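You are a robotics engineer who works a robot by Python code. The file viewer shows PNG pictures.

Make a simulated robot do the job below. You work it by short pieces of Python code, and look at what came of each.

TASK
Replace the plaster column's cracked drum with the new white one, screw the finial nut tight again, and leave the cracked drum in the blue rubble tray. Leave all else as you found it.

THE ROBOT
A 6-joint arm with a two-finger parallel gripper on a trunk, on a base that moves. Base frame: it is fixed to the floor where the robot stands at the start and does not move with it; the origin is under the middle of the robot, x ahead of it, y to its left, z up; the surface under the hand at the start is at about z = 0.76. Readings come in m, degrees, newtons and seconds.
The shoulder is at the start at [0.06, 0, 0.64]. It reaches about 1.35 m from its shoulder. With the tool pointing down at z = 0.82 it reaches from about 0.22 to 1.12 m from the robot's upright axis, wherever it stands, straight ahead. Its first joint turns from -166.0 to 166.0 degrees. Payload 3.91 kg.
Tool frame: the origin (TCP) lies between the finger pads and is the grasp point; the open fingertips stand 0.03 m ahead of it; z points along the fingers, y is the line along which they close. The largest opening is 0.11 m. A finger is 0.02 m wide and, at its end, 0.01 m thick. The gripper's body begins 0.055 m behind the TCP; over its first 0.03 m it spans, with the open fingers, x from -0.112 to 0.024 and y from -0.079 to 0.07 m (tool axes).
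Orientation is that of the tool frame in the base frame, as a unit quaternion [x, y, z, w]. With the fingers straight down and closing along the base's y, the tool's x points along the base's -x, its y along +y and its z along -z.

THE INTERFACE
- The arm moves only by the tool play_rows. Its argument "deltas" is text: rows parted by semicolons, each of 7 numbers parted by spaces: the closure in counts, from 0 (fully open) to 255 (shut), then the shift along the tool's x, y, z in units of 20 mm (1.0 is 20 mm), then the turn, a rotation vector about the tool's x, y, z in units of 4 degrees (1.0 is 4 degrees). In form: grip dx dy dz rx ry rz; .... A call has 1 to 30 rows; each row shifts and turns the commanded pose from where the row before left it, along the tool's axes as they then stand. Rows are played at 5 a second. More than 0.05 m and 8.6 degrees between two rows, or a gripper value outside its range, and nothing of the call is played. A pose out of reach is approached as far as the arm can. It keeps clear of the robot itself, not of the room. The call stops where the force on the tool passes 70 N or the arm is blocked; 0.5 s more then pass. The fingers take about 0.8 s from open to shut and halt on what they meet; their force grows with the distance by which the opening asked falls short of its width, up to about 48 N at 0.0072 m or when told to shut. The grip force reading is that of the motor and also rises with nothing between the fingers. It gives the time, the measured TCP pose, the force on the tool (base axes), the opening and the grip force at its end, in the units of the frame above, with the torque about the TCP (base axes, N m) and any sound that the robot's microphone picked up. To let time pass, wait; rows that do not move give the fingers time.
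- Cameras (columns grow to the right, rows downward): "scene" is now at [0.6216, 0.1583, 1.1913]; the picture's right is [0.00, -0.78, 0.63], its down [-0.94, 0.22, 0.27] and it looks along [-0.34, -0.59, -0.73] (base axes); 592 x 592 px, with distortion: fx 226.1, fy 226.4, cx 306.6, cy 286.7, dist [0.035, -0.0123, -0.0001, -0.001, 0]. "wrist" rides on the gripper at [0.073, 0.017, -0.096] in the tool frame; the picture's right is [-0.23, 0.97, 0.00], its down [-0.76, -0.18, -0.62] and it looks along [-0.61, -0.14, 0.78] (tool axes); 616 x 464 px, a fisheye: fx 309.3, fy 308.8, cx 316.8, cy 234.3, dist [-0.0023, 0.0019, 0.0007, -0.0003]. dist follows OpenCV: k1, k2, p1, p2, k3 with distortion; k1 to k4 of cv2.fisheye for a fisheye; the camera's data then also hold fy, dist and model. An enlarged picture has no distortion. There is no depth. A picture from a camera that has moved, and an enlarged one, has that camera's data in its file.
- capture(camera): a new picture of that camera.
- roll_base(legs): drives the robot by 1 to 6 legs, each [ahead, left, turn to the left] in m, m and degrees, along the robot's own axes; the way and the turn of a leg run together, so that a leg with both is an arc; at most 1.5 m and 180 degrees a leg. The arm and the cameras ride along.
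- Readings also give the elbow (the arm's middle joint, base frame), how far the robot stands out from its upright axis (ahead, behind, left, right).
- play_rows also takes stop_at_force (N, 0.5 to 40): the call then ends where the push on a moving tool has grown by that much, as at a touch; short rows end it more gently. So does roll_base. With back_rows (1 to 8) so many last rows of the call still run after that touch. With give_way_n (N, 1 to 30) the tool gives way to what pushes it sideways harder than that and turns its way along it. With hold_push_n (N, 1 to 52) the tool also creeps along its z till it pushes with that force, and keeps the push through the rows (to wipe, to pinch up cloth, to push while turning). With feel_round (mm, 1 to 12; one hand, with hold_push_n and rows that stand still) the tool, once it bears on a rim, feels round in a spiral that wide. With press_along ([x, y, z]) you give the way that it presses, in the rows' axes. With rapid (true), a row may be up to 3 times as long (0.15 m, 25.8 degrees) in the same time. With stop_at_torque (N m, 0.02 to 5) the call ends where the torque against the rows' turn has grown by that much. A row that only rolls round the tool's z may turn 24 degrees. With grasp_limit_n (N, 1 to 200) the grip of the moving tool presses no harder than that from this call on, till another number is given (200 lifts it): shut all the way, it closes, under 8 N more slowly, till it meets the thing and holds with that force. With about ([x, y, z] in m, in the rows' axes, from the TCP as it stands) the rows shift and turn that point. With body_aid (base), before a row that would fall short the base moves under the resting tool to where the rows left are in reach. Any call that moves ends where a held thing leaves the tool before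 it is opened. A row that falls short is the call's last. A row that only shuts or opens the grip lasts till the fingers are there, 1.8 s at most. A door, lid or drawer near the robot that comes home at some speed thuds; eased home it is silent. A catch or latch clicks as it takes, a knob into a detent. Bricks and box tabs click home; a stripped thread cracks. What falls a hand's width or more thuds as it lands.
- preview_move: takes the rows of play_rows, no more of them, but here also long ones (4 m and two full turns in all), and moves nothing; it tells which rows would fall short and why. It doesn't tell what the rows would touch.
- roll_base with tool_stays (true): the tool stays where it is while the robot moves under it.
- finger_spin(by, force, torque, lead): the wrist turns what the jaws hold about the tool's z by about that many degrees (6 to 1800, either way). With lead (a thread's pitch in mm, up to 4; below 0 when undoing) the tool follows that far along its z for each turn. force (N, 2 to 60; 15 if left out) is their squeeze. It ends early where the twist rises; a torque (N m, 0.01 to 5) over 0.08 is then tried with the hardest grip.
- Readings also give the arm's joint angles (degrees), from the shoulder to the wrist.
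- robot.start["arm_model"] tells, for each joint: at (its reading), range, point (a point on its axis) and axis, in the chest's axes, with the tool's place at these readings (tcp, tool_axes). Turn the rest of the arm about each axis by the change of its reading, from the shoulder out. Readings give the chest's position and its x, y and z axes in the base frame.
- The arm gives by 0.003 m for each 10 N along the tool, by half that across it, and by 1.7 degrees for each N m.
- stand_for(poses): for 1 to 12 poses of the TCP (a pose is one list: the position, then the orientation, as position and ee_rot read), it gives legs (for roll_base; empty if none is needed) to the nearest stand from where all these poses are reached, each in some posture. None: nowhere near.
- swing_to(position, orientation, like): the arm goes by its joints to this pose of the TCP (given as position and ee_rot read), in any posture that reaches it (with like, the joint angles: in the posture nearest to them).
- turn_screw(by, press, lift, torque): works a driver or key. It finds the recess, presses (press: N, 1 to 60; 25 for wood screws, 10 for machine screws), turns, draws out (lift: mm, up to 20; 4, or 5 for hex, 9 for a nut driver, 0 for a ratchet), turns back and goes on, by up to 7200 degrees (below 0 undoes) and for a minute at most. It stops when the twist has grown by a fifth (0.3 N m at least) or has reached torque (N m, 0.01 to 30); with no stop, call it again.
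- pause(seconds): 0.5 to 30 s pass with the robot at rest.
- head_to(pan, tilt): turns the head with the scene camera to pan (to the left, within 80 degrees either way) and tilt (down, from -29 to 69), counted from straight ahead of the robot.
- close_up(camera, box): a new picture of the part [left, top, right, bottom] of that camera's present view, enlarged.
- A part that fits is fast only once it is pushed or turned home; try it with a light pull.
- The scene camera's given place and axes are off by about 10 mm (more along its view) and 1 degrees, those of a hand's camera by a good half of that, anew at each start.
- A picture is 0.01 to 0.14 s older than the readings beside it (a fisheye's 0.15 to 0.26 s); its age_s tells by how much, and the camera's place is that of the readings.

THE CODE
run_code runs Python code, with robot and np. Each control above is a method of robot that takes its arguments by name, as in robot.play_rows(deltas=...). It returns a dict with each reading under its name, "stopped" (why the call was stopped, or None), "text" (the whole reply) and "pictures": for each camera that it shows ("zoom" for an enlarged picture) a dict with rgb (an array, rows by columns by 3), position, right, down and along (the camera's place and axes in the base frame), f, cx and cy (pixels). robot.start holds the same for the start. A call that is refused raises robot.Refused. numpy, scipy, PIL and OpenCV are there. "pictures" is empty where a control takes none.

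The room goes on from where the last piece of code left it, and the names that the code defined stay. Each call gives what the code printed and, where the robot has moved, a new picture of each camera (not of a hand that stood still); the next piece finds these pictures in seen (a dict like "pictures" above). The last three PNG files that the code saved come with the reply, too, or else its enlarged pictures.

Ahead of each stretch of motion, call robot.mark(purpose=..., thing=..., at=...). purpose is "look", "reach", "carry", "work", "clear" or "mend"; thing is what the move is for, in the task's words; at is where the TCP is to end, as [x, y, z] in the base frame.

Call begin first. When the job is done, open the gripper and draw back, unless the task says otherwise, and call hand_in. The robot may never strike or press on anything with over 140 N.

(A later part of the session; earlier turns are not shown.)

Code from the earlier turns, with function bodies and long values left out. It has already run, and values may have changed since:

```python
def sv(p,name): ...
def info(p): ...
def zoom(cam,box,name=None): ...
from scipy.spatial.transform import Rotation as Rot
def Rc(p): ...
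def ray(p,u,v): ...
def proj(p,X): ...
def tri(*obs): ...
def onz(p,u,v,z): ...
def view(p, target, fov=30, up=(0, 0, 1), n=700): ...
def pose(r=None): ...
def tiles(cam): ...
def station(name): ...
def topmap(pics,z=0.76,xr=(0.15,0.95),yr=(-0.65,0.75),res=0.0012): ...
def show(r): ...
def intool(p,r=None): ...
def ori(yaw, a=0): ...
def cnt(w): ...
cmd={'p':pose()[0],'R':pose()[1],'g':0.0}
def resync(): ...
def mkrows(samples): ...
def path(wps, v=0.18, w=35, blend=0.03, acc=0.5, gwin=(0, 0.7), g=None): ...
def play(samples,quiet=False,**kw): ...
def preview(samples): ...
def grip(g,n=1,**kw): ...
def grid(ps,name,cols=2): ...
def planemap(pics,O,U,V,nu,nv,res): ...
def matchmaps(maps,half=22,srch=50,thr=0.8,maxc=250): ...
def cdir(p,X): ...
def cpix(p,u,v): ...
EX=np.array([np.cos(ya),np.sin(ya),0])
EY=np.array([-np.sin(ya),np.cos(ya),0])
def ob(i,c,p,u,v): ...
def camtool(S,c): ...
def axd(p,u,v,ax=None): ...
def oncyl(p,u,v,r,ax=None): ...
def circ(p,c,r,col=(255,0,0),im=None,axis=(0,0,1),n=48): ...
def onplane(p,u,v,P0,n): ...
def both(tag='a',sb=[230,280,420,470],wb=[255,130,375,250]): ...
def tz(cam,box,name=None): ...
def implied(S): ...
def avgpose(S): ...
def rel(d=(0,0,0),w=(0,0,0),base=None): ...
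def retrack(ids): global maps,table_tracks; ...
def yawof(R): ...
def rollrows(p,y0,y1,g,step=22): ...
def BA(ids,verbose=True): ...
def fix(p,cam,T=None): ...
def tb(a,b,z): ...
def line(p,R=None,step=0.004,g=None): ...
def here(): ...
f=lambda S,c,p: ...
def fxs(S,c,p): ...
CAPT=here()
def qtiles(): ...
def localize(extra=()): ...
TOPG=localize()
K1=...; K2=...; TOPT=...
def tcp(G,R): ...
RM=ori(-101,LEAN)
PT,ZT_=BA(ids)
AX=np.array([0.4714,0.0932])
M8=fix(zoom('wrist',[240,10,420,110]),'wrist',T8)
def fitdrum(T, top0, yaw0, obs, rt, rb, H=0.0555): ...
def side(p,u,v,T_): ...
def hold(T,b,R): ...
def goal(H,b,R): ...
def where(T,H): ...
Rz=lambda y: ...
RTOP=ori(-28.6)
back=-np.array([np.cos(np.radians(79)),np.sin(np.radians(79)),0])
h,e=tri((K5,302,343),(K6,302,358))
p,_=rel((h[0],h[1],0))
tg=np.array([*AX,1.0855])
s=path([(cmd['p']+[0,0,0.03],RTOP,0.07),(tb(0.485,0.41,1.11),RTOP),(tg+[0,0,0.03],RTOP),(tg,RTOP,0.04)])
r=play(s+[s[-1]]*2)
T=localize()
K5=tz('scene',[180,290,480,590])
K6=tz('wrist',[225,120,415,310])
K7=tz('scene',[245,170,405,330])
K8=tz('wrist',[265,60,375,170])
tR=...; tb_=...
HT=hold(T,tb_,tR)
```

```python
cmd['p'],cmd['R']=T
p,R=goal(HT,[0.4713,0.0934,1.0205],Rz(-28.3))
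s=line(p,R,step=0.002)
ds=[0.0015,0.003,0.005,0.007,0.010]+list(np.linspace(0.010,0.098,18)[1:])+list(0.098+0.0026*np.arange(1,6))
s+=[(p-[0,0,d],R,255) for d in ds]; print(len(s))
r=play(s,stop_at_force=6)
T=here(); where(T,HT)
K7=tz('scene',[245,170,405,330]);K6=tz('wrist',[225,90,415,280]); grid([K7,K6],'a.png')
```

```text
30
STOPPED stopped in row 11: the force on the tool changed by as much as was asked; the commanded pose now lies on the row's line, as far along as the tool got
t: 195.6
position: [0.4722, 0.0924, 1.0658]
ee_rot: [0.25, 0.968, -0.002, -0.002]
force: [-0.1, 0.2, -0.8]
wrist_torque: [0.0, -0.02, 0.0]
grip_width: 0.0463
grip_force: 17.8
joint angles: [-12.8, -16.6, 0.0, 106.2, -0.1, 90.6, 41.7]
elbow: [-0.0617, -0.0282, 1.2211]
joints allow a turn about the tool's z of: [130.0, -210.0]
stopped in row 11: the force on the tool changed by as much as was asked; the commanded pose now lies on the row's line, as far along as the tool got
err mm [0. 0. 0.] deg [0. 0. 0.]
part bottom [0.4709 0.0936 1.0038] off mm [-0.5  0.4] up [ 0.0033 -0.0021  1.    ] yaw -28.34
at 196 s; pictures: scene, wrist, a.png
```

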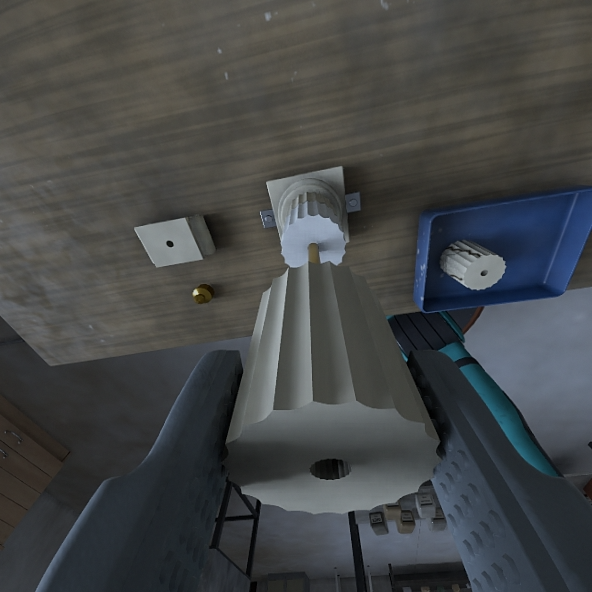

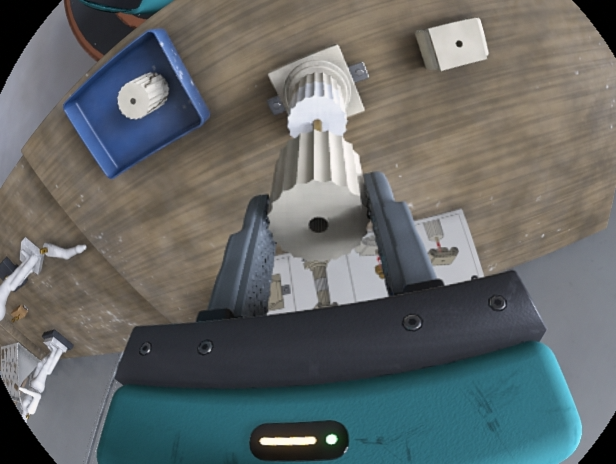

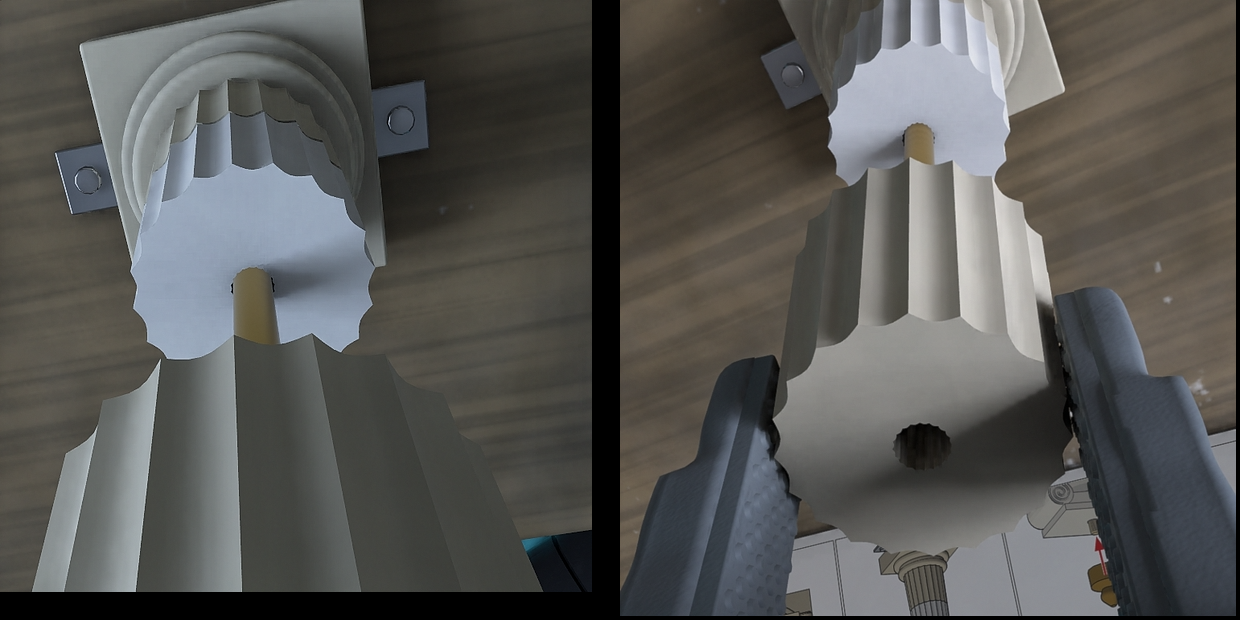

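```python
T=localize()
K5=tz('scene',[180,290,480,590]);K6=tz('wrist',[225,120,415,310]);K7=tz('scene',[245,170,405,330]);K8=tz('wrist',[265,60,375,170]); grid([K5,K6,K7,K8],'a.png')
```

```text
loc n 293 med 0.14 corr [ 0.2 -0.2 -0.5  0.7  0.4  0.4] sd [0.16 0.1  0.06 0.2  0.47 0.1 ] 
 P [0.4724 0.0928 1.0649] yaw -28.91 z axis [-0.005 -0.003 -1.   ]
at 196 s; pictures: a.png
```

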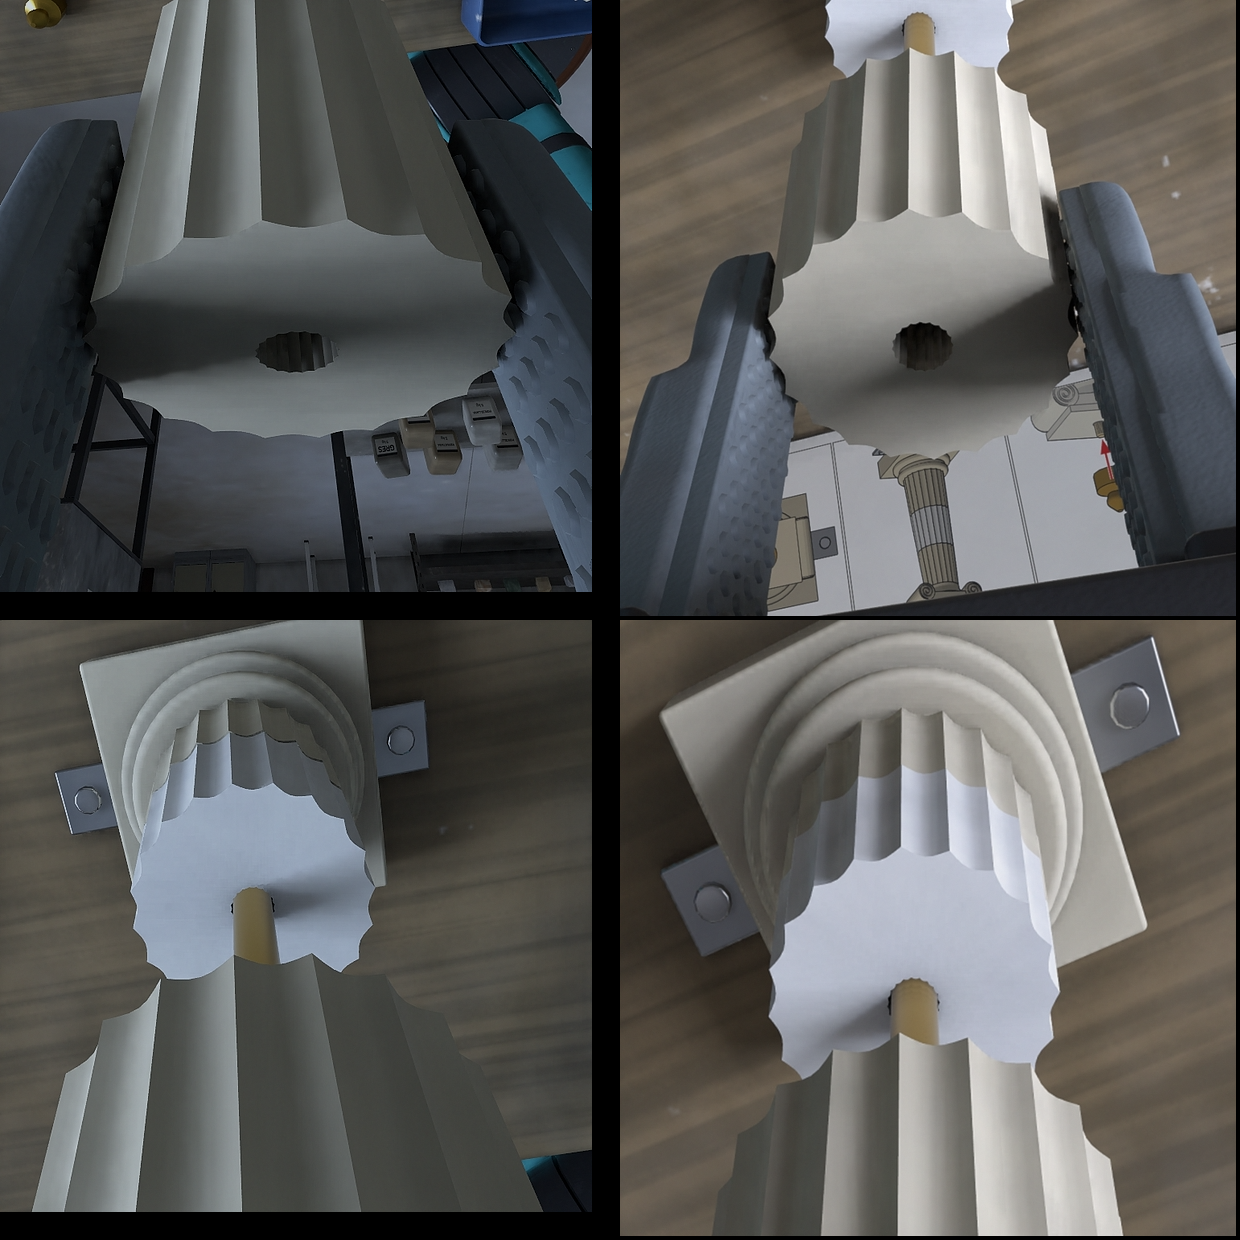

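```python
tb_,tR=fitdrum(T,T[0]-[0,0,0.0067],-28.5,[(K5,'scene','t',[(183,237),(262,219),(348,218),(424,232),(482,261)]),(K5,'scene','h',[(297,352)]),(K6,'wrist','h',[(302,347)]),(K6,'wrist','t',[(237,221),(288,208),(343,211),(391,230),(313,457),(361,449)]),
 (K7,'scene','b',[(103,400),(161,359),(235,334),(312,333),(385,354),(443,393)]),(K8,'wrist','b',[(156,466),(212,430),(279,412),(348,417),(411,443),(460,485)])],0.0230,0.0251,0.055)
print('mid hole',tri((fix(K7,'scene',T),253,287),(fix(K8,'wrist',T),294,383)),'lateral',side(K7,256,335,T),axd(fix(K8,'wrist',T),295,410))
HT=hold(T,tb_,tR); where(T,HT); print('in tool',HT[0].round(4))
# the same drum while it still sat on the rod
b0,R0=fitdrum(TOPG,TOPG[0]-[0,0,0.0075],-28.5,[(K1,'scene','t',[(181,219),(259,201),(343,201),(420,215),(478,245)]),(K1,'scene','h',[(295,338)]),(K2,'wrist','h',[(305,348)]),(K2,'wrist','t',[(240,224),(291,212),(345,214),(393,233)]),(K2,'wrist','b',[(210,84),(246,62),(290,51),(334,54),(374,69),(406,96)])],0.0230,0.0251,0.055)
for z in (0.96,0.98,1.0): print(proj(fix(K7,'scene',T),[*AX,z]).round(0),proj(fix(K8,'wrist',T),[*AX,z]).round(0))
```

```text
idx [[1, 0, 19, 18, 17], [0], [0], [10, 9, 8, 7, 19, 0], [2, 1, 0, 19, 18, 17], [11, 10, 9, 8, 7, 6]]
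res 4.1 0.49 dims [0.0227 0.0251 0.0547]
top [0.471  0.0934 1.0583] bottom [0.4712 0.0934 1.0036] up [-0.0044  0.0013  1.    ] yaw -28.13
mid hole (array([0.4713, 0.0932, 0.9164]), [0.0, 0.0]) lateral 0.0001 (0.0, 0.9296)
part bottom [0.4712 0.0934 1.0036] off mm [-0.2  0.2] up [-0.0044  0.0013  1.    ] yaw -28.13
in tool [0.0011 0.0003 0.0613]
idx [[1, 0, 19, 18, 17], [0], [0], [10, 9, 8, 7], [11, 10, 9, 8, 7, 6]]
res 1.9 0.5 dims [0.0227 0.0253 0.0549]
top [0.4721 0.0934 0.9724] bottom [0.4725 0.0934 0.9175] up [-0.0075  0.0009  1.    ] yaw -27.83
[[260. 375.]] [[296. 481.]]
[[265. 435.]] [[296. 536.]]
[[271. 517.]] [[297. 602.]]
at 196 s; pictures: none, as the robot has not moved
```

```python
cmd['p'],cmd['R']=T
p=cmd['p']+[0.0002,-0.0002,0]; R=cmd['R']
ds=[0.0005,0.0012,0.002,0.003,0.0045,0.0065,0.0095]+list(np.linspace(0.0095,0.080,16)[1:])+list(0.080+0.0023*np.arange(1,7))
r=play([(p-[0,0,d],R,255) for d in ds],stop_at_force=6)
T=here(); where(T,HT)
K7=tz('scene',[245,170,405,330]);K6=tz('wrist',[225,90,415,280]); grid([K7,K6],'a.png')
```

```text
STOPPED stopped in row 28: the force on the tool changed by as much as was asked; the commanded pose now lies on the row's line, as far along as the tool got
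t: 201.8
position: [0.4726, 0.0927, 0.9787]
ee_rot: [0.25, 0.968, -0.001, -0.001]
force: [1.6, 0.7, 1.7]
wrist_torque: [0.04, -0.1, 0.0]
grip_width: 0.0463
grip_force: 17.7
joint angles: [-12.7, -16.8, 0.0, 115.4, -0.1, 81.5, 41.6]
elbow: [-0.0658, -0.0262, 1.2194]
joints allow a turn about the tool's z of: [130.0, -210.0]
stopped in row 28: the force on the tool changed by as much as was asked; the commanded pose now lies on the row's line, as far along as the tool got
err mm [0. 0. 0.] deg [0. 0. 0.]
part bottom [0.4711 0.0933 0.9171] off mm [-0.3  0.1] up [-0.0074  0.0008  1.    ] yaw -28.16
at 202 s; pictures: scene, wrist, a.png
```

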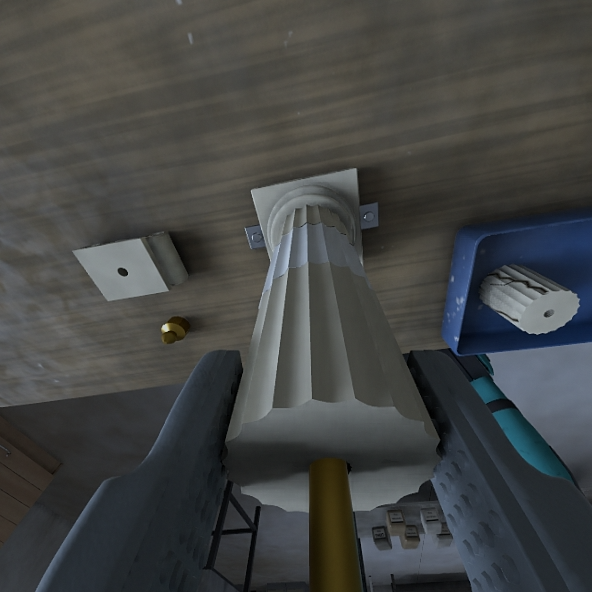

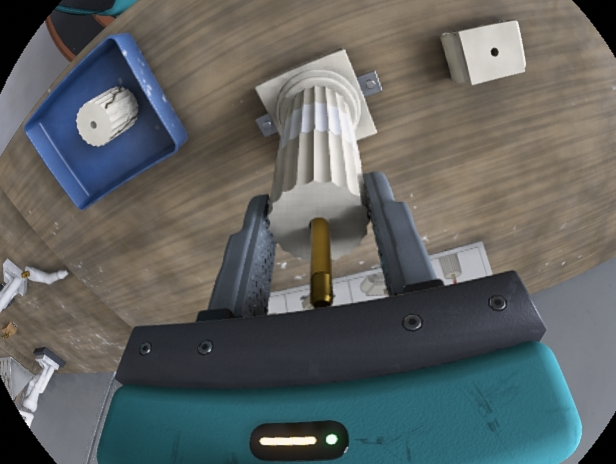

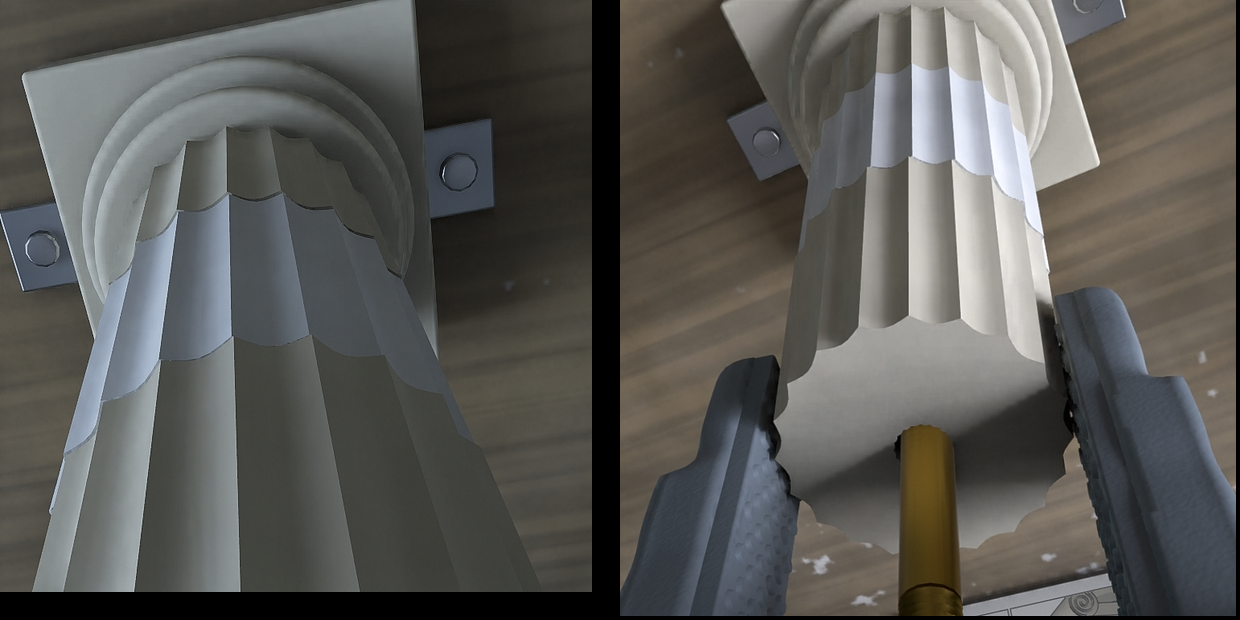

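```python
cmd['p'],cmd['R']=T
robot.mark(purpose='clear',thing='top drum',at=list(cmd['p']))
grip(cnt(0.068),quiet=True)
tg=CAPT[0].copy(); RC=ori(71)
robot.mark(purpose='reach',thing='capital',at=list(tg))
s=path([(cmd['p']+[0,0,0.085],cmd['R'],0.1),(tb(0.41,0.41,1.04),ori(25)),(tg+[0,0,0.06],RC),(tg,RC,0.07)],g=cnt(0.078),gwin=(0.3,0.7)); preview(s)
r=play(s+[s[-1]])
H5=tz('wrist',[230,100,410,280]); H6=tz('scene',[200,260,480,540]); grid([H5,H6],'a.png')
```

```text
err mm [0.1 0.2 0.3] deg [ 0.06  0.03 -0.02]
26 rows; every row is in reach
t: 208.0
position: [0.5278, 0.2726, 0.8055]
ee_rot: [-0.581, 0.814, -0.002, -0.002]
force: [-0.1, 0.0, 0.5]
wrist_torque: [0.02, 0.0, 0.03]
grip_width: 0.0782
grip_force: 0.2
joint angles: [-30.3, -1.0, 0.0, 119.5, -0.2, 61.4, -40.7]
elbow: [0.0915, 0.0186, 1.2331]
joints allow a turn about the tool's z of: [210.0, -130.0]
err mm [-1.1  0.5 -0.3] deg [-0.32  0.05  0.04]
at 208 s; pictures: scene, wrist, a.png
```

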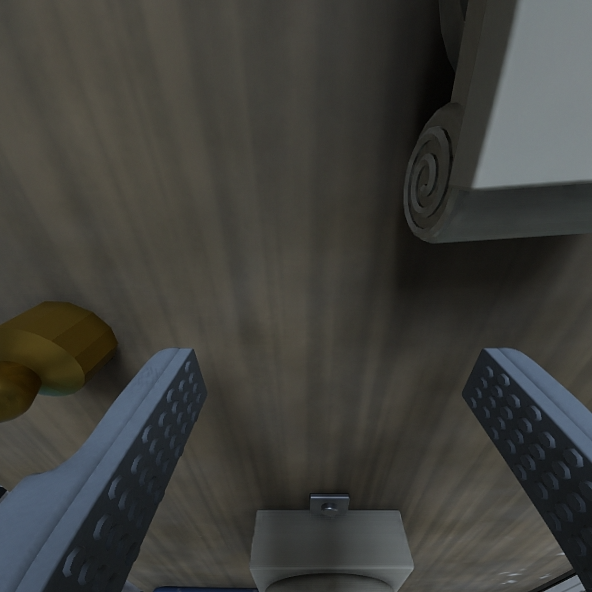

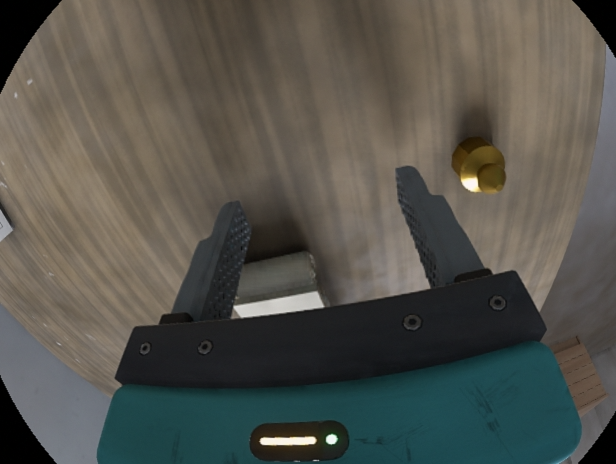

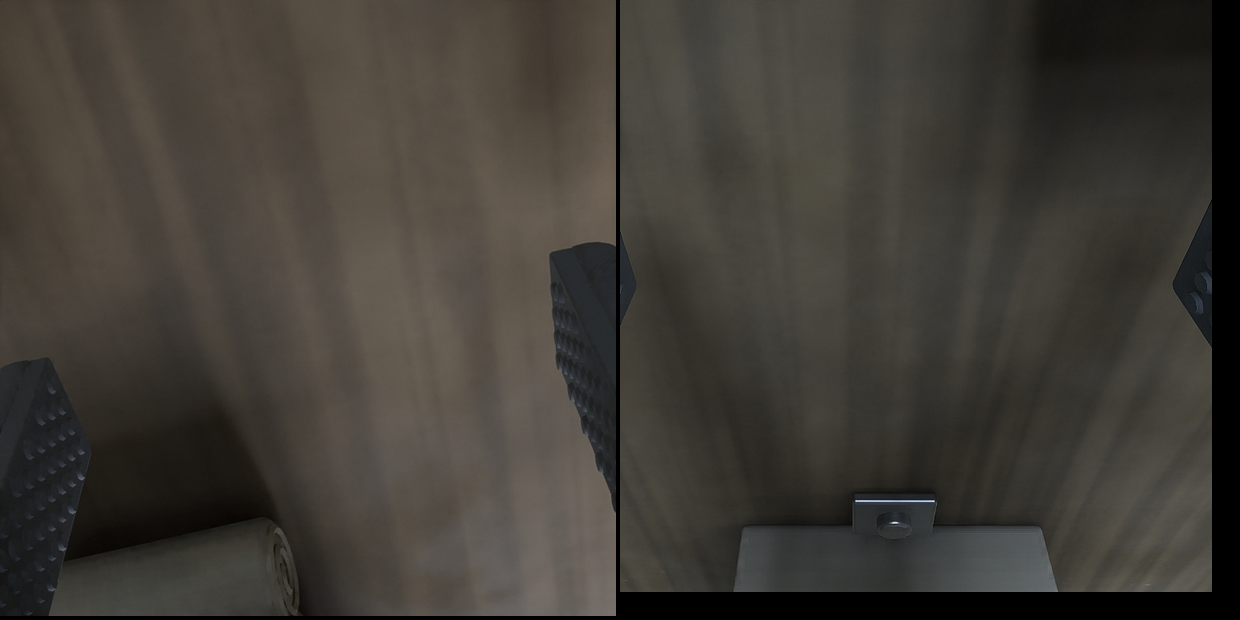

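```python
print(r['text'])
T=here()
U1=fix(zoom('scene',[342,0,592,250]),'scene',T); U2=fix(zoom('wrist',[225,230,345,350]),'wrist',T); grid([U1,U2],'a.png')
sc=fix(seen['scene'],'scene',T); wr=fix(seen['wrist'],'wrist',T)
for p,u,v in((sc,471,188),(sc,590,180),(sc,518,2),(wr,318,291),(wr,236,305)):
    X=onz(p,u,v,0.7917); print(round(X@EX,4),round(X@EY,4))
```

```text
t: 208.0
position: [0.5278, 0.2726, 0.8055]
ee_rot: [-0.581, 0.814, -0.002, -0.002]
force: [-0.1, 0.0, 0.5]
wrist_torque: [0.02, 0.0, 0.03]
grip_width: 0.0782
grip_force: 0.2
joint angles: [-30.3, -1.0, 0.0, 119.5, -0.2, 61.4, -40.7]
elbow: [0.0915, 0.0186, 1.2331]
joints allow a turn about the tool's z of: [210.0, -130.0]
robot x, y, heading: [-0.0012, 0.0003, -0.1]
stands out: [0.598, 0.305, 0.388, 0.305]
chest position: [0.0615, 0.0008, 0.6392]
chest axes: [[1.0, 0.0, -0.0026], [0.0, 1.0, -0.001], [0.0026, 0.001, 1.0]]
head pan, tilt: [0.0, 28.0]
0.423 0.4803
0.4372 0.481
0.4221 0.4963
0.4226 0.4781
0.4749 0.4806
at 208 s; pictures: a.png
```

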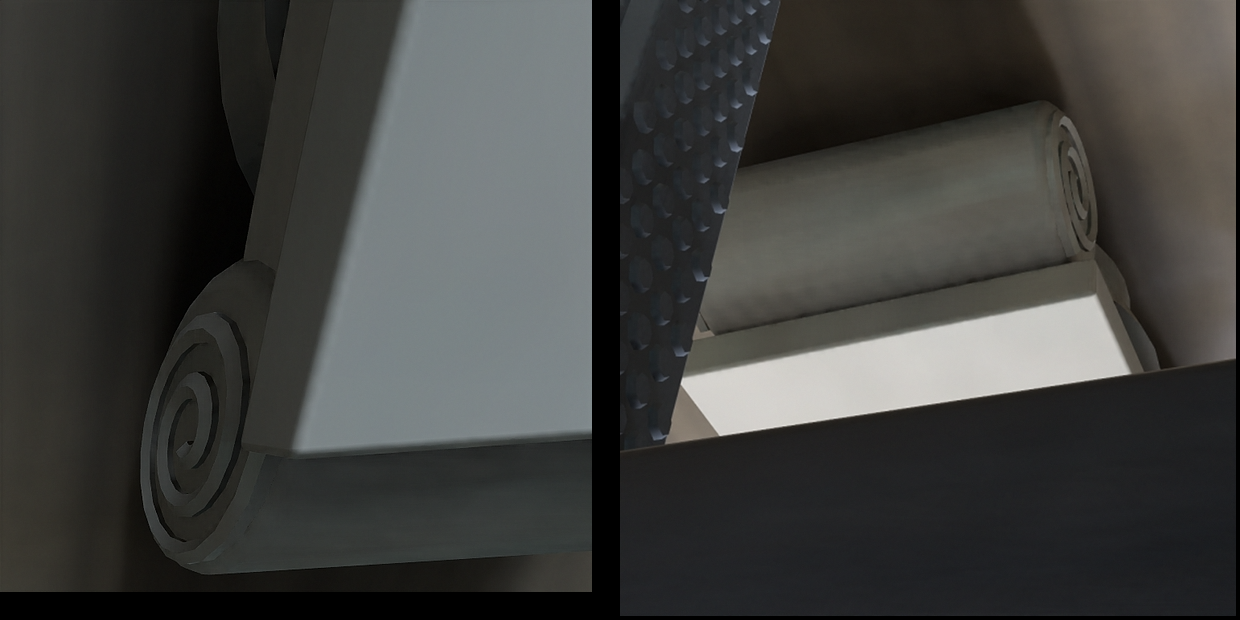

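```python
c1,e=tri((U1,298,453),(U2,476,294)); print(c1,e)
z=c1[2]
c2=onz(U2,58,376,z); e1=onz(U1,590,433,z)-c1; e2=onz(U1,409,2,z)-c1; e3=c2-c1
an=[np.degrees(np.arctan2(v[1],v[0])) for v in(e1,e2,e3)]; print(an,np.linalg.norm(e3))
th=np.mean([an[0],an[1]-90,an[2]]); cen=c1+Rz(th).apply([0.0278,0.0335,0]); print(th,cen,cen@EX,cen@EY)
RC2=ori(th+90); tg=np.array([*cen[:2],0.8058]); cmd['p'],cmd['R']=T
robot.mark(purpose='mend',thing='capital',at=list(tg))
s=path([(cmd['p']+[0,0,0.045],cmd['R'],0.1),(tg+[0,0,0.045],RC2,0.13),(tg+[0,0,0.026],RC2,0.06)]); preview(s)
r=play(s+[s[-1]])
H5=tz('wrist',[230,80,410,260]); H6=tz('scene',[190,190,470,470]); grid([H5,H6],'a.png')
```

```text
[0.5568 0.3159 0.7906] [0.0004, 0.0004]
[np.float64(-15.28522683455508), np.float64(73.42599224309099), np.float64(-16.407332211999236)] 0.05452017975025396
-16.088855601154446 [0.59279494 0.34038376 0.7906    ] 0.4496805158530228 0.514834318666561
10 rows; every row is in reach
t: 210.4
position: [0.5932, 0.3414, 0.8324]
ee_rot: [-0.6, 0.8, 0.0, 0.001]
force: [0.0, -0.2, -0.2]
wrist_torque: [0.03, -0.02, -0.04]
grip_width: 0.0782
grip_force: 0.3
joint angles: [-32.6, 6.5, 0.0, 107.9, 0.0, 65.4, -41.2]
elbow: [0.1551, 0.0589, 1.2225]
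joints allow a turn about the tool's z of: [210.0, -130.0]
err mm [0.4 1.  0.6] deg [ 0.07 -0.09 -0.17]
at 210 s; pictures: scene, wrist, a.png
```

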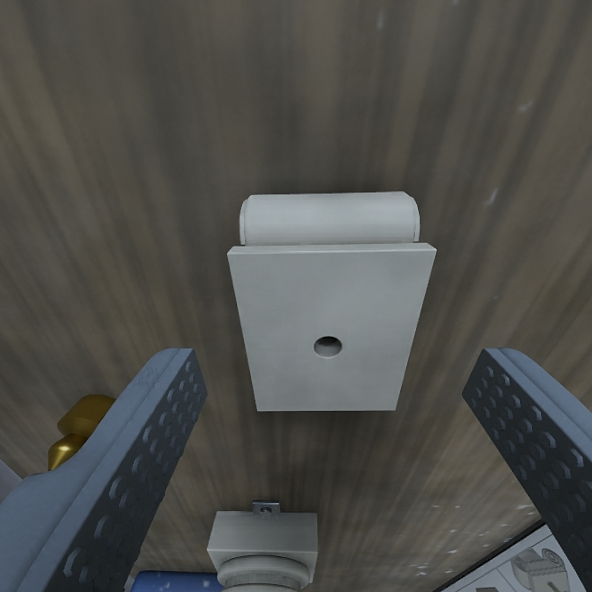

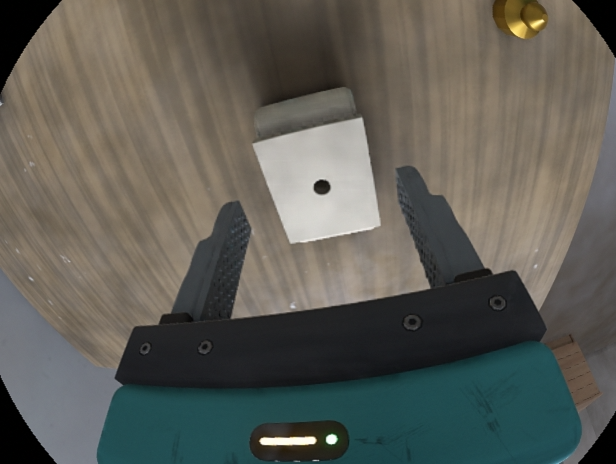

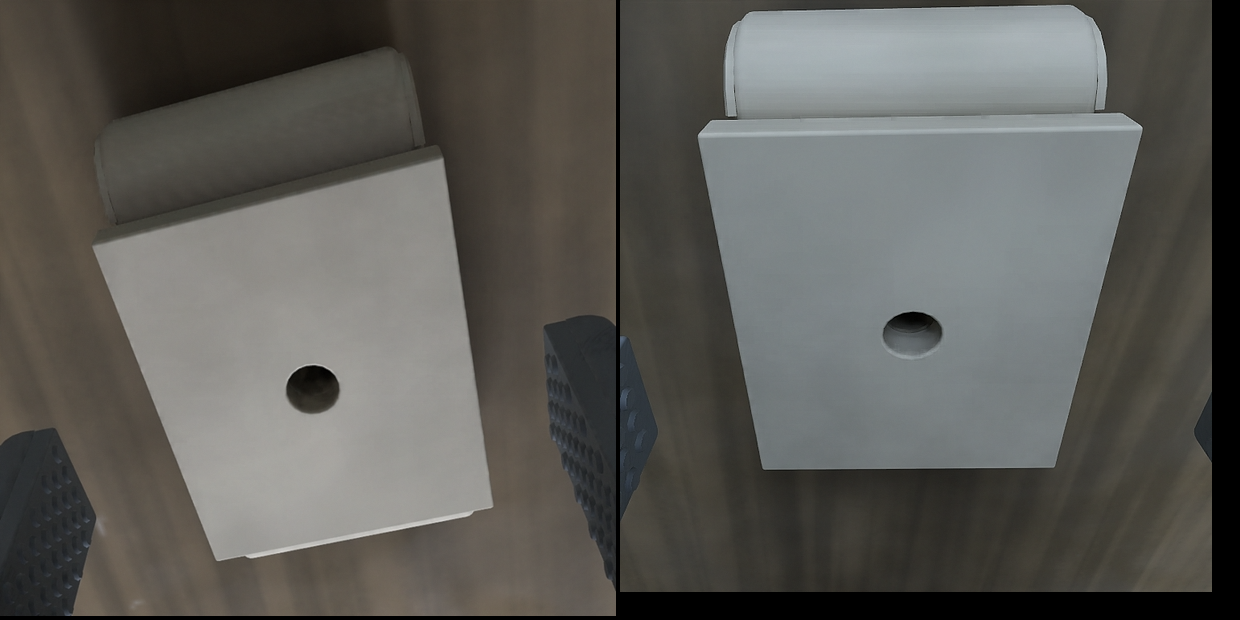

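```python
T=here(); g1,g2=fix(H6,'scene',T),fix(H5,'wrist',T)
X,e=tri((g1,292,335),(g2,313,389)); print(X,e)
cs=[tri((g1,*a),(g2,*b))[0] for a,b in(((79,137),(493,507)),((521,131),(217,561)),((435,467),(94,247)),((143,469),(442,158)))]
v=cs[0]-cs[3]+cs[1]-cs[2]; yw=np.degrees(np.arctan2(v[1],v[0])); print(yw,np.mean(cs,0))
RC2=ori(yw); cmd['p'],cmd['R']=T; tg=X+[0,0,0.014]
robot.mark(purpose='reach',thing='capital',at=list(tg))
s=path([(tg,RC2,0.04)],g=cnt(0.068)); r=play(s+[(tg,RC2,cnt(0.063)),(tg,RC2,255)])
H5=tz('wrist',[230,100,410,280]); H6=tz('scene',[200,260,480,540]); grid([H5,H6],'a.png')
```

```text
[0.5915 0.3413 0.7914] [0.0003, 0.0003]
74.50107094083812 [0.5915   0.341525 0.7916  ]
t: 213.6
position: [0.5934, 0.3396, 0.8054]
ee_rot: [-0.607, 0.794, 0.003, -0.001]
force: [0.4, 0.4, -0.9]
mean force: [0.15, 0.08, 0.07]
wrist_torque: [-0.03, -0.01, 0.02]
grip_width: 0.056
grip_force: 17.1
joint angles: [-32.5, 7.2, 0.0, 110.0, 0.3, 62.7, -42.4]
elbow: [0.1629, 0.0645, 1.2214]
joints allow a turn about the tool's z of: [210.0, -130.0]
err mm [ 1.9 -1.7  0. ] deg [0.2  0.3  0.29]
at 214 s; pictures: scene, wrist, a.png
```

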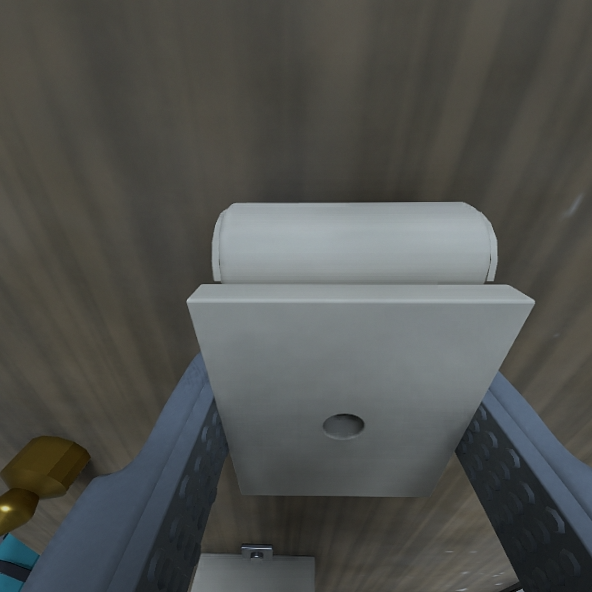

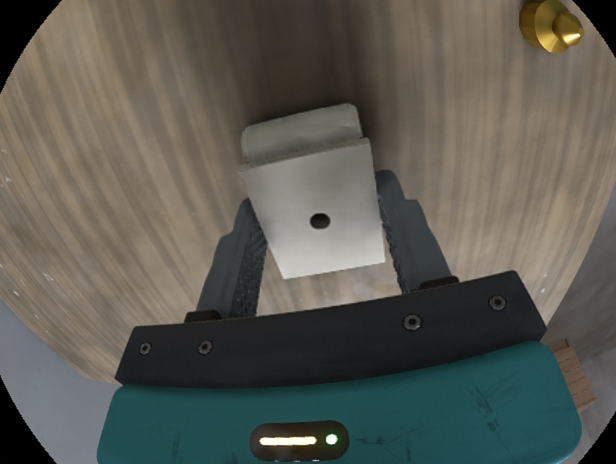

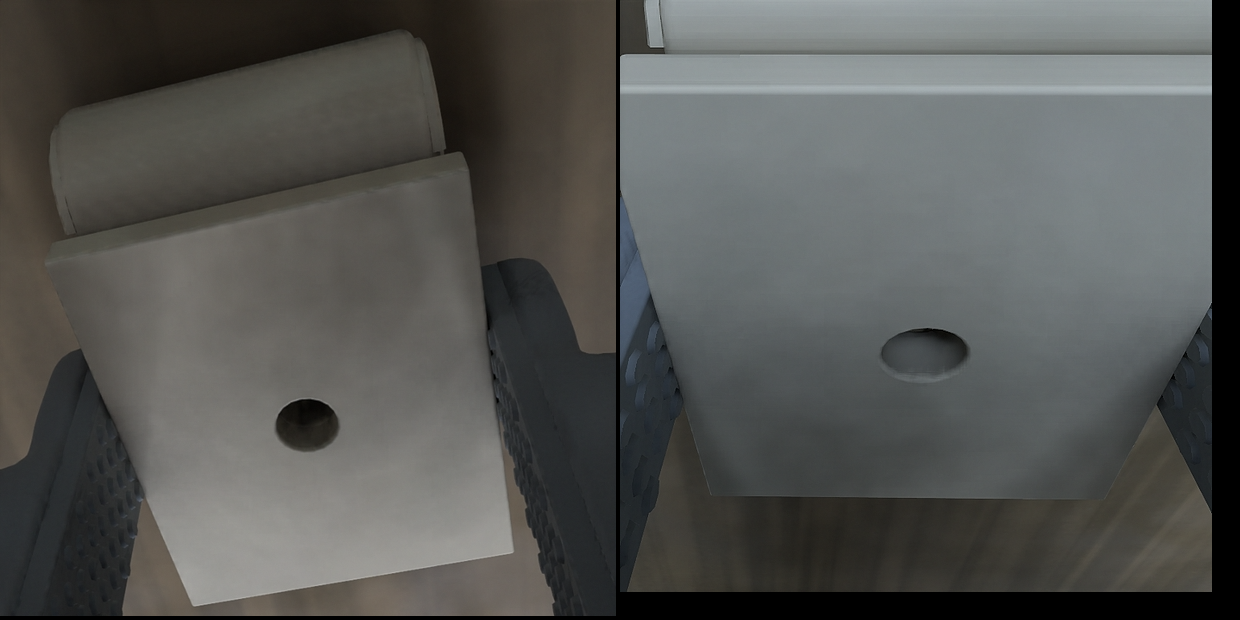

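```python
h,e=tri((H5,307,425),(H6,305,355)); print(h,e)
cmd['p'],cmd['R']=here()
tg=np.array([*AX,1.069])-RC.apply([h[0],h[1],0])
robot.mark(purpose='carry',thing='capital',at=[tg[0],tg[1],1.0175])
s=path([(cmd['p']+[0,0,0.03],cmd['R'],0.07),(tb(0.44,0.45,1.095),RC),(tg+[0,0,0.03],RC),(tg,RC,0.04)]); preview(s)
r=play(s+[s[-1]]*2)
T=localize()
H5=tz('wrist',[230,100,410,280]); H6=tz('scene',[180,200,540,560]); H7=tz('wrist',[260,25,360,125]); H8=tz('scene',[265,135,365,235]); grid([H5,H6,H7,H8],'a.png')
print(proj(fix(H7,'wrist',T),PT['sc-']),proj(fix(H8,'scene',T),PT['sc+']))
```

```text
[-0.0015 -0.      0.0131] [0.0, 0.0]
22 rows; every row is in reach
t: 219.2
position: [0.4692, 0.0943, 1.0688]
ee_rot: [-0.581, 0.814, -0.001, 0.002]
force: [-0.3, -0.1, -1.4]
mean force: [0.02, -0.14, -1.49]
wrist_torque: [0.0, 0.01, 0.02]
grip_width: 0.056
grip_force: 17.6
joint angles: [-13.0, -17.0, 0.0, 106.1, -0.1, 90.7, -58.0]
elbow: [-0.0669, -0.0281, 1.2214]
joints allow a turn about the tool's z of: [230.0, -110.0]
err mm [-1.7  2.5 -0.2] deg [ 0.04 -0.25  0.04]
loc n 75 med 0.18 corr [ 0.3 -0.1  0.7 -1.1  0.2 -0.1] sd [0.26 0.23 0.2  0.58 0.76 0.3 ] 
 P [0.4695 0.0935 1.0695] yaw 70.98 z axis [ 0.0038 -0.0011 -1.    ]
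[[286.0808901  166.61235881]] [[296.00147904 150.59012956]]
at 219 s; pictures: scene, wrist, a.png
```

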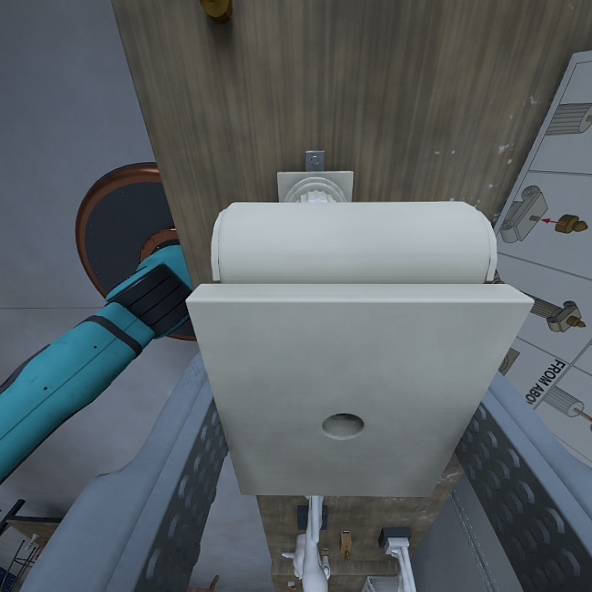

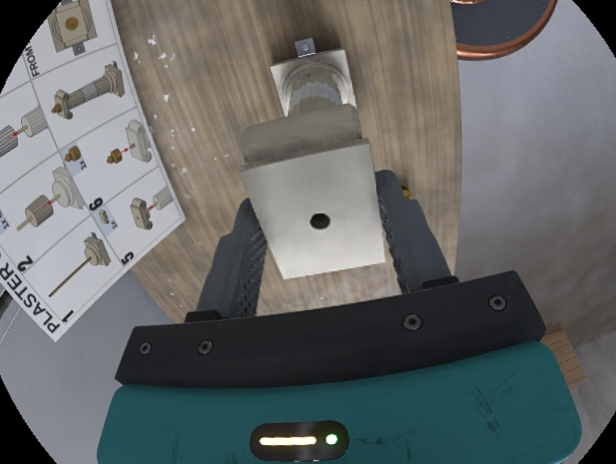

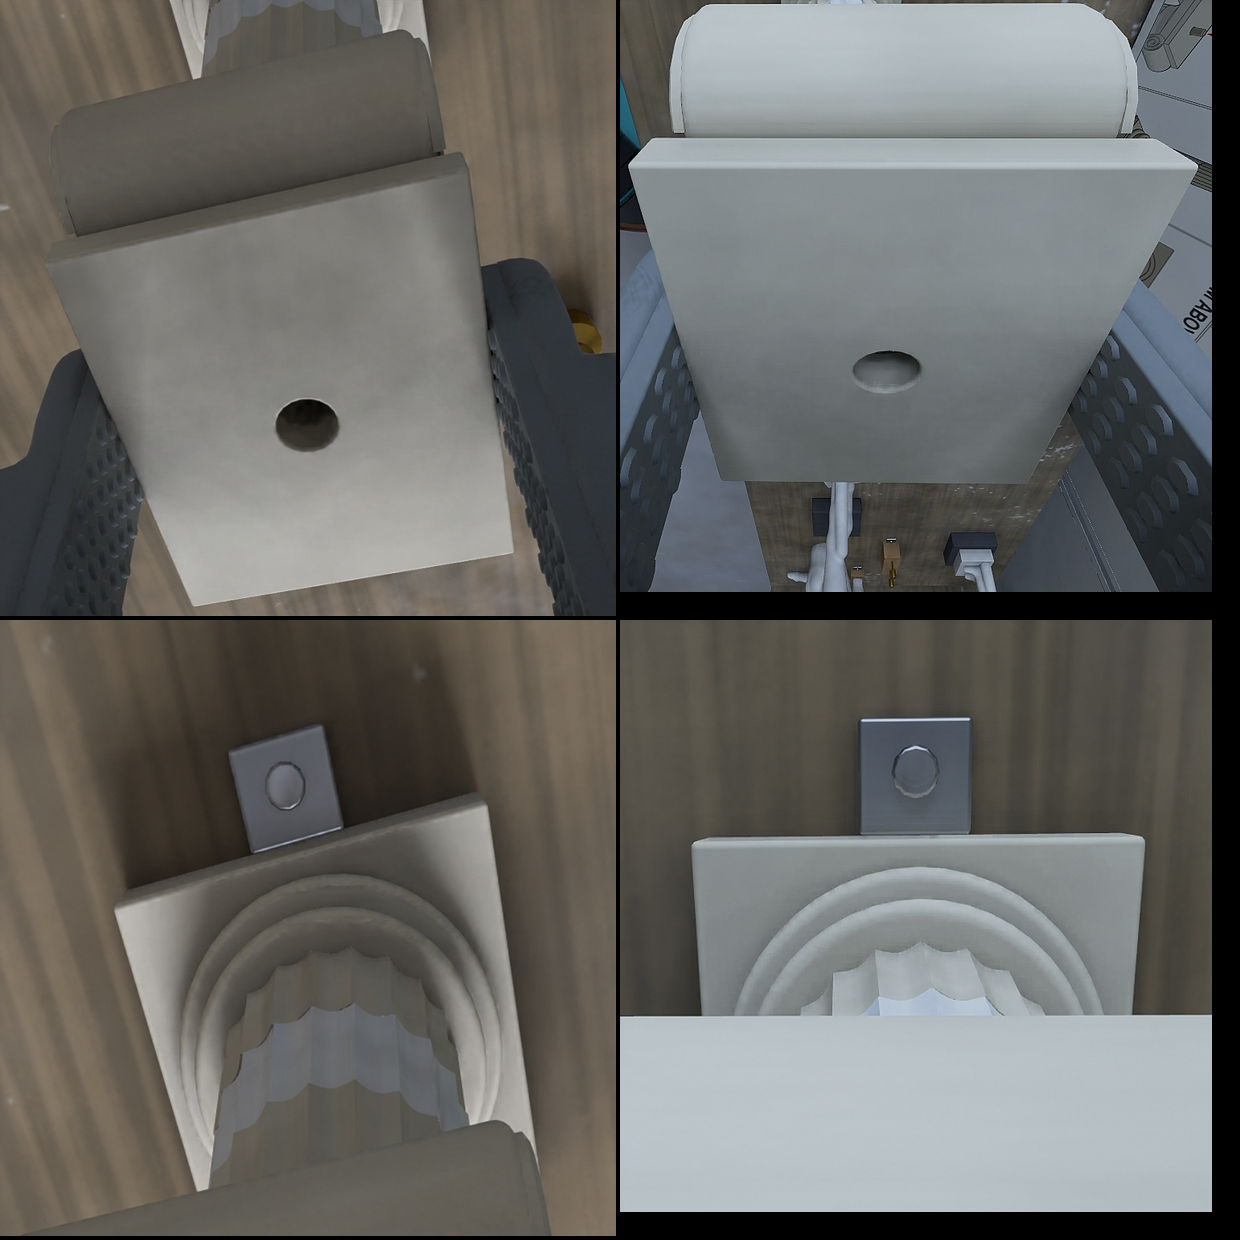

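```python
g1,g2=fix(H6,'scene',T),fix(H5,'wrist',T)
X,e=tri((g1,267,372),(g2,307,425)); print(X,e)
cs=[tri((g1,*a),(g2,*b))[0] for a,b in(((9,168),(513,552)),((577,168),(194,606)),((409,483),(48,265)),((99,481),(467,170)))]
v=cs[0]-cs[3]+cs[1]-cs[2]; w_=cs[1]-cs[0]+cs[2]-cs[3]; up=np.cross(w_,v); up/=np.linalg.norm(up); v/=np.linalg.norm(v)
Rp=Rot.from_matrix(np.array([v,np.cross(up,v),up]).T); HC=hold(T,X-0.032*up,Rp); b,_=where(T,HC)
assert np.linalg.norm(b[:2]-AX)<0.004 and b[2]>1.0205
cmd['p'],cmd['R']=T
p,R=goal(HC,[0.4714,0.0931,1.0195],Rz(71))
s=line(p,R,step=0.002)
ds=[0.0015,0.003,0.005,0.007,0.009,0.011,0.013,0.0145,0.016,0.018,0.021,0.025,0.030,0.035,0.039]+list(0.039+0.002*np.arange(1,9))
s+=[(p-[0,0,d],R,255) for d in ds]; print(len(s))
r=play(s,stop_at_force=6)
T=here(); where(T,HC)
H5=tz('wrist',[230,100,410,280]); H6=tz('scene',[200,260,480,540]); grid([H5,H6],'a.png')
```

```text
[0.47   0.0949 1.0564] [0.0, 0.0]
part bottom [0.4702 0.0948 1.0244] off mm [-1.2  1.6] up [-0.0051  0.0018  1.    ] yaw 70.68
26
STOPPED stopped in row 15: the force on the tool changed by as much as was asked; the commanded pose now lies on the row's line, as far along as the tool got
t: 222.7
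position: [0.4713, 0.0921, 1.0478]
ee_rot: [-0.584, 0.812, -0.001, -0.001]
force: [0.0, 0.6, -2.6]
wrist_torque: [0.01, 0.01, -0.01]
grip_width: 0.056
grip_force: 16.9
joint angles: [-12.7, -17.0, 0.0, 108.3, -0.1, 88.6, -58.8]
elbow: [-0.0682, -0.0272, 1.2201]
joints allow a turn about the tool's z of: [230.0, -110.0]
stopped in row 15: the force on the tool changed by as much as was asked; the commanded pose now lies on the row's line, as far along as the tool got
err mm [0. 0. 0.] deg [0. 0. 0.]
part bottom [0.4711 0.0931 1.0029] off mm [-0.3 -0.1] up [-0.0025  0.0023  1.    ] yaw 71.17
at 223 s; pictures: scene, wrist, a.png
```

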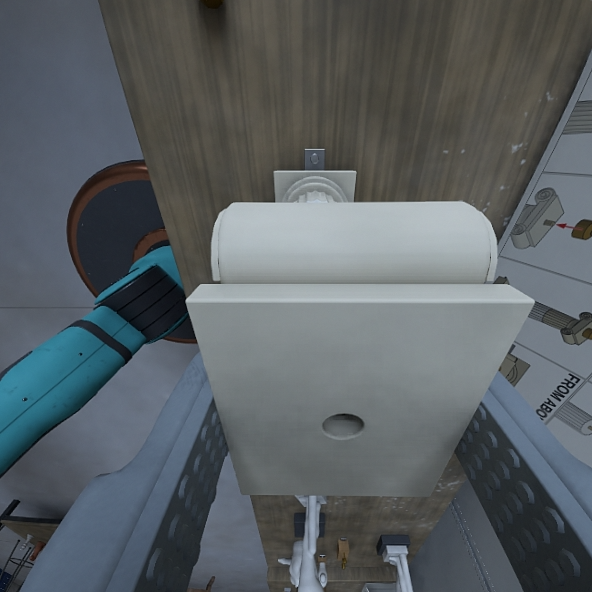

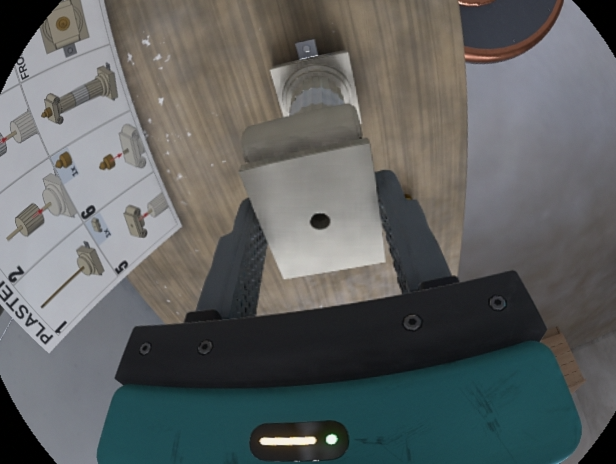

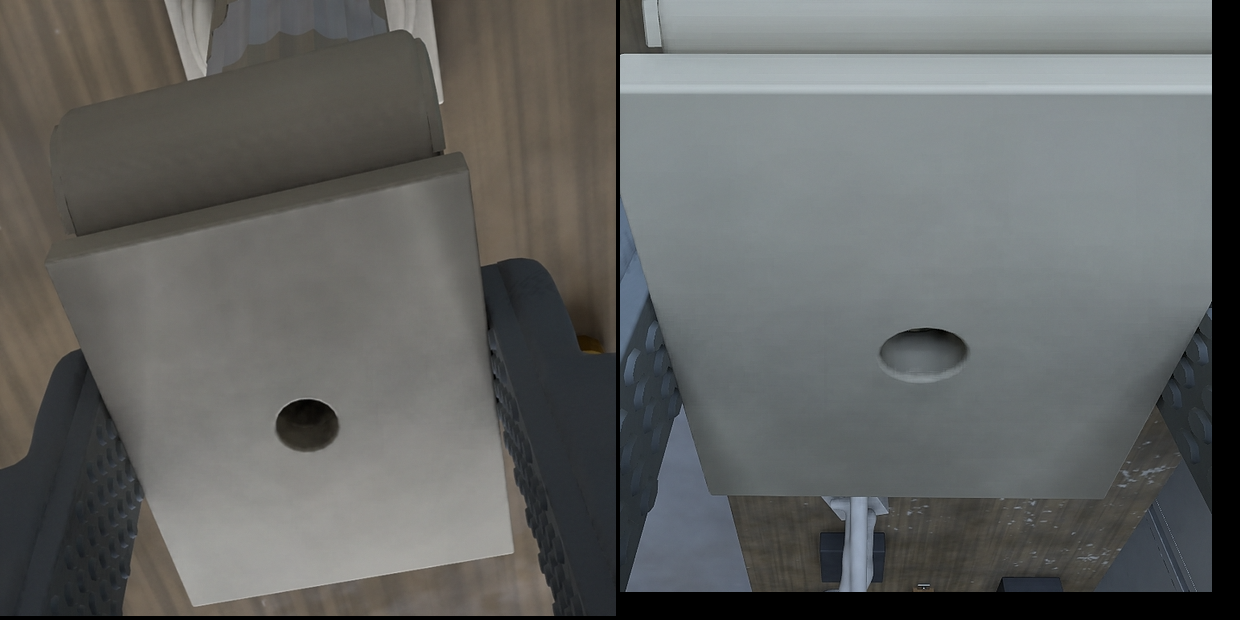

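```python
T=localize(); b,_=where(T,HC)
cmd['p'],cmd['R']=T
p=cmd['p']+np.r_[np.clip(AX-b[:2],-0.0007,0.0007),0]; R=cmd['R']; D=b[2]-0.9718
ds=[0.0005,0.0012,0.002,0.003,0.0045,0.0065,0.0095,0.014,0.019,D-0.008]+list(D-0.008+0.002*np.arange(1,8))
r=play([(p-[0,0,d],R,255) for d in ds],stop_at_force=6)
T=here(); where(T,HC)
H5=tz('wrist',[230,100,410,280]); H6=tz('scene',[200,260,480,540]); grid([H5,H6],'a.png')
```

```text
loc n 75 med 0.23 corr [ 0.6 -0.   0.6 -0.  -0.2  0.2] sd [0.25 0.19 0.19 0.52 0.78 0.3 ] 
 P [0.4712 0.0918 1.0486] yaw 71.48 z axis [ 0.0014 -0.0017 -1.    ]
part bottom [0.4718 0.093  1.0035] off mm [ 0.4 -0.2] up [-0.0027  0.0023  1.    ] yaw 71.18
STOPPED stopped in row 17: the force on the tool changed by as much as was asked; the commanded pose now lies on the row's line, as far along as the tool got
t: 226.7
position: [0.4716, 0.0915, 1.0158]
ee_rot: [-0.584, 0.812, -0.001, -0.001]
force: [1.0, 0.1, 0.2]
wrist_torque: [-0.01, 0.01, -0.01]
grip_width: 0.056
grip_force: 17.5
joint angles: [-12.8, -17.1, 0.0, 111.6, -0.1, 85.3, -58.7]
elbow: [-0.0676, -0.0277, 1.2206]
joints allow a turn about the tool's z of: [230.0, -110.0]
stopped in row 17: the force on the tool changed by as much as was asked; the commanded pose now lies on the row's line, as far along as the tool got
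err mm [0. 0. 0.] deg [0. 0. 0.]
part bottom [0.4712 0.0931 0.9716] off mm [-0.2 -0.1] up [-0.0024  0.0018  1.    ] yaw 71.19
at 227 s; pictures: scene, wrist, a.png
```

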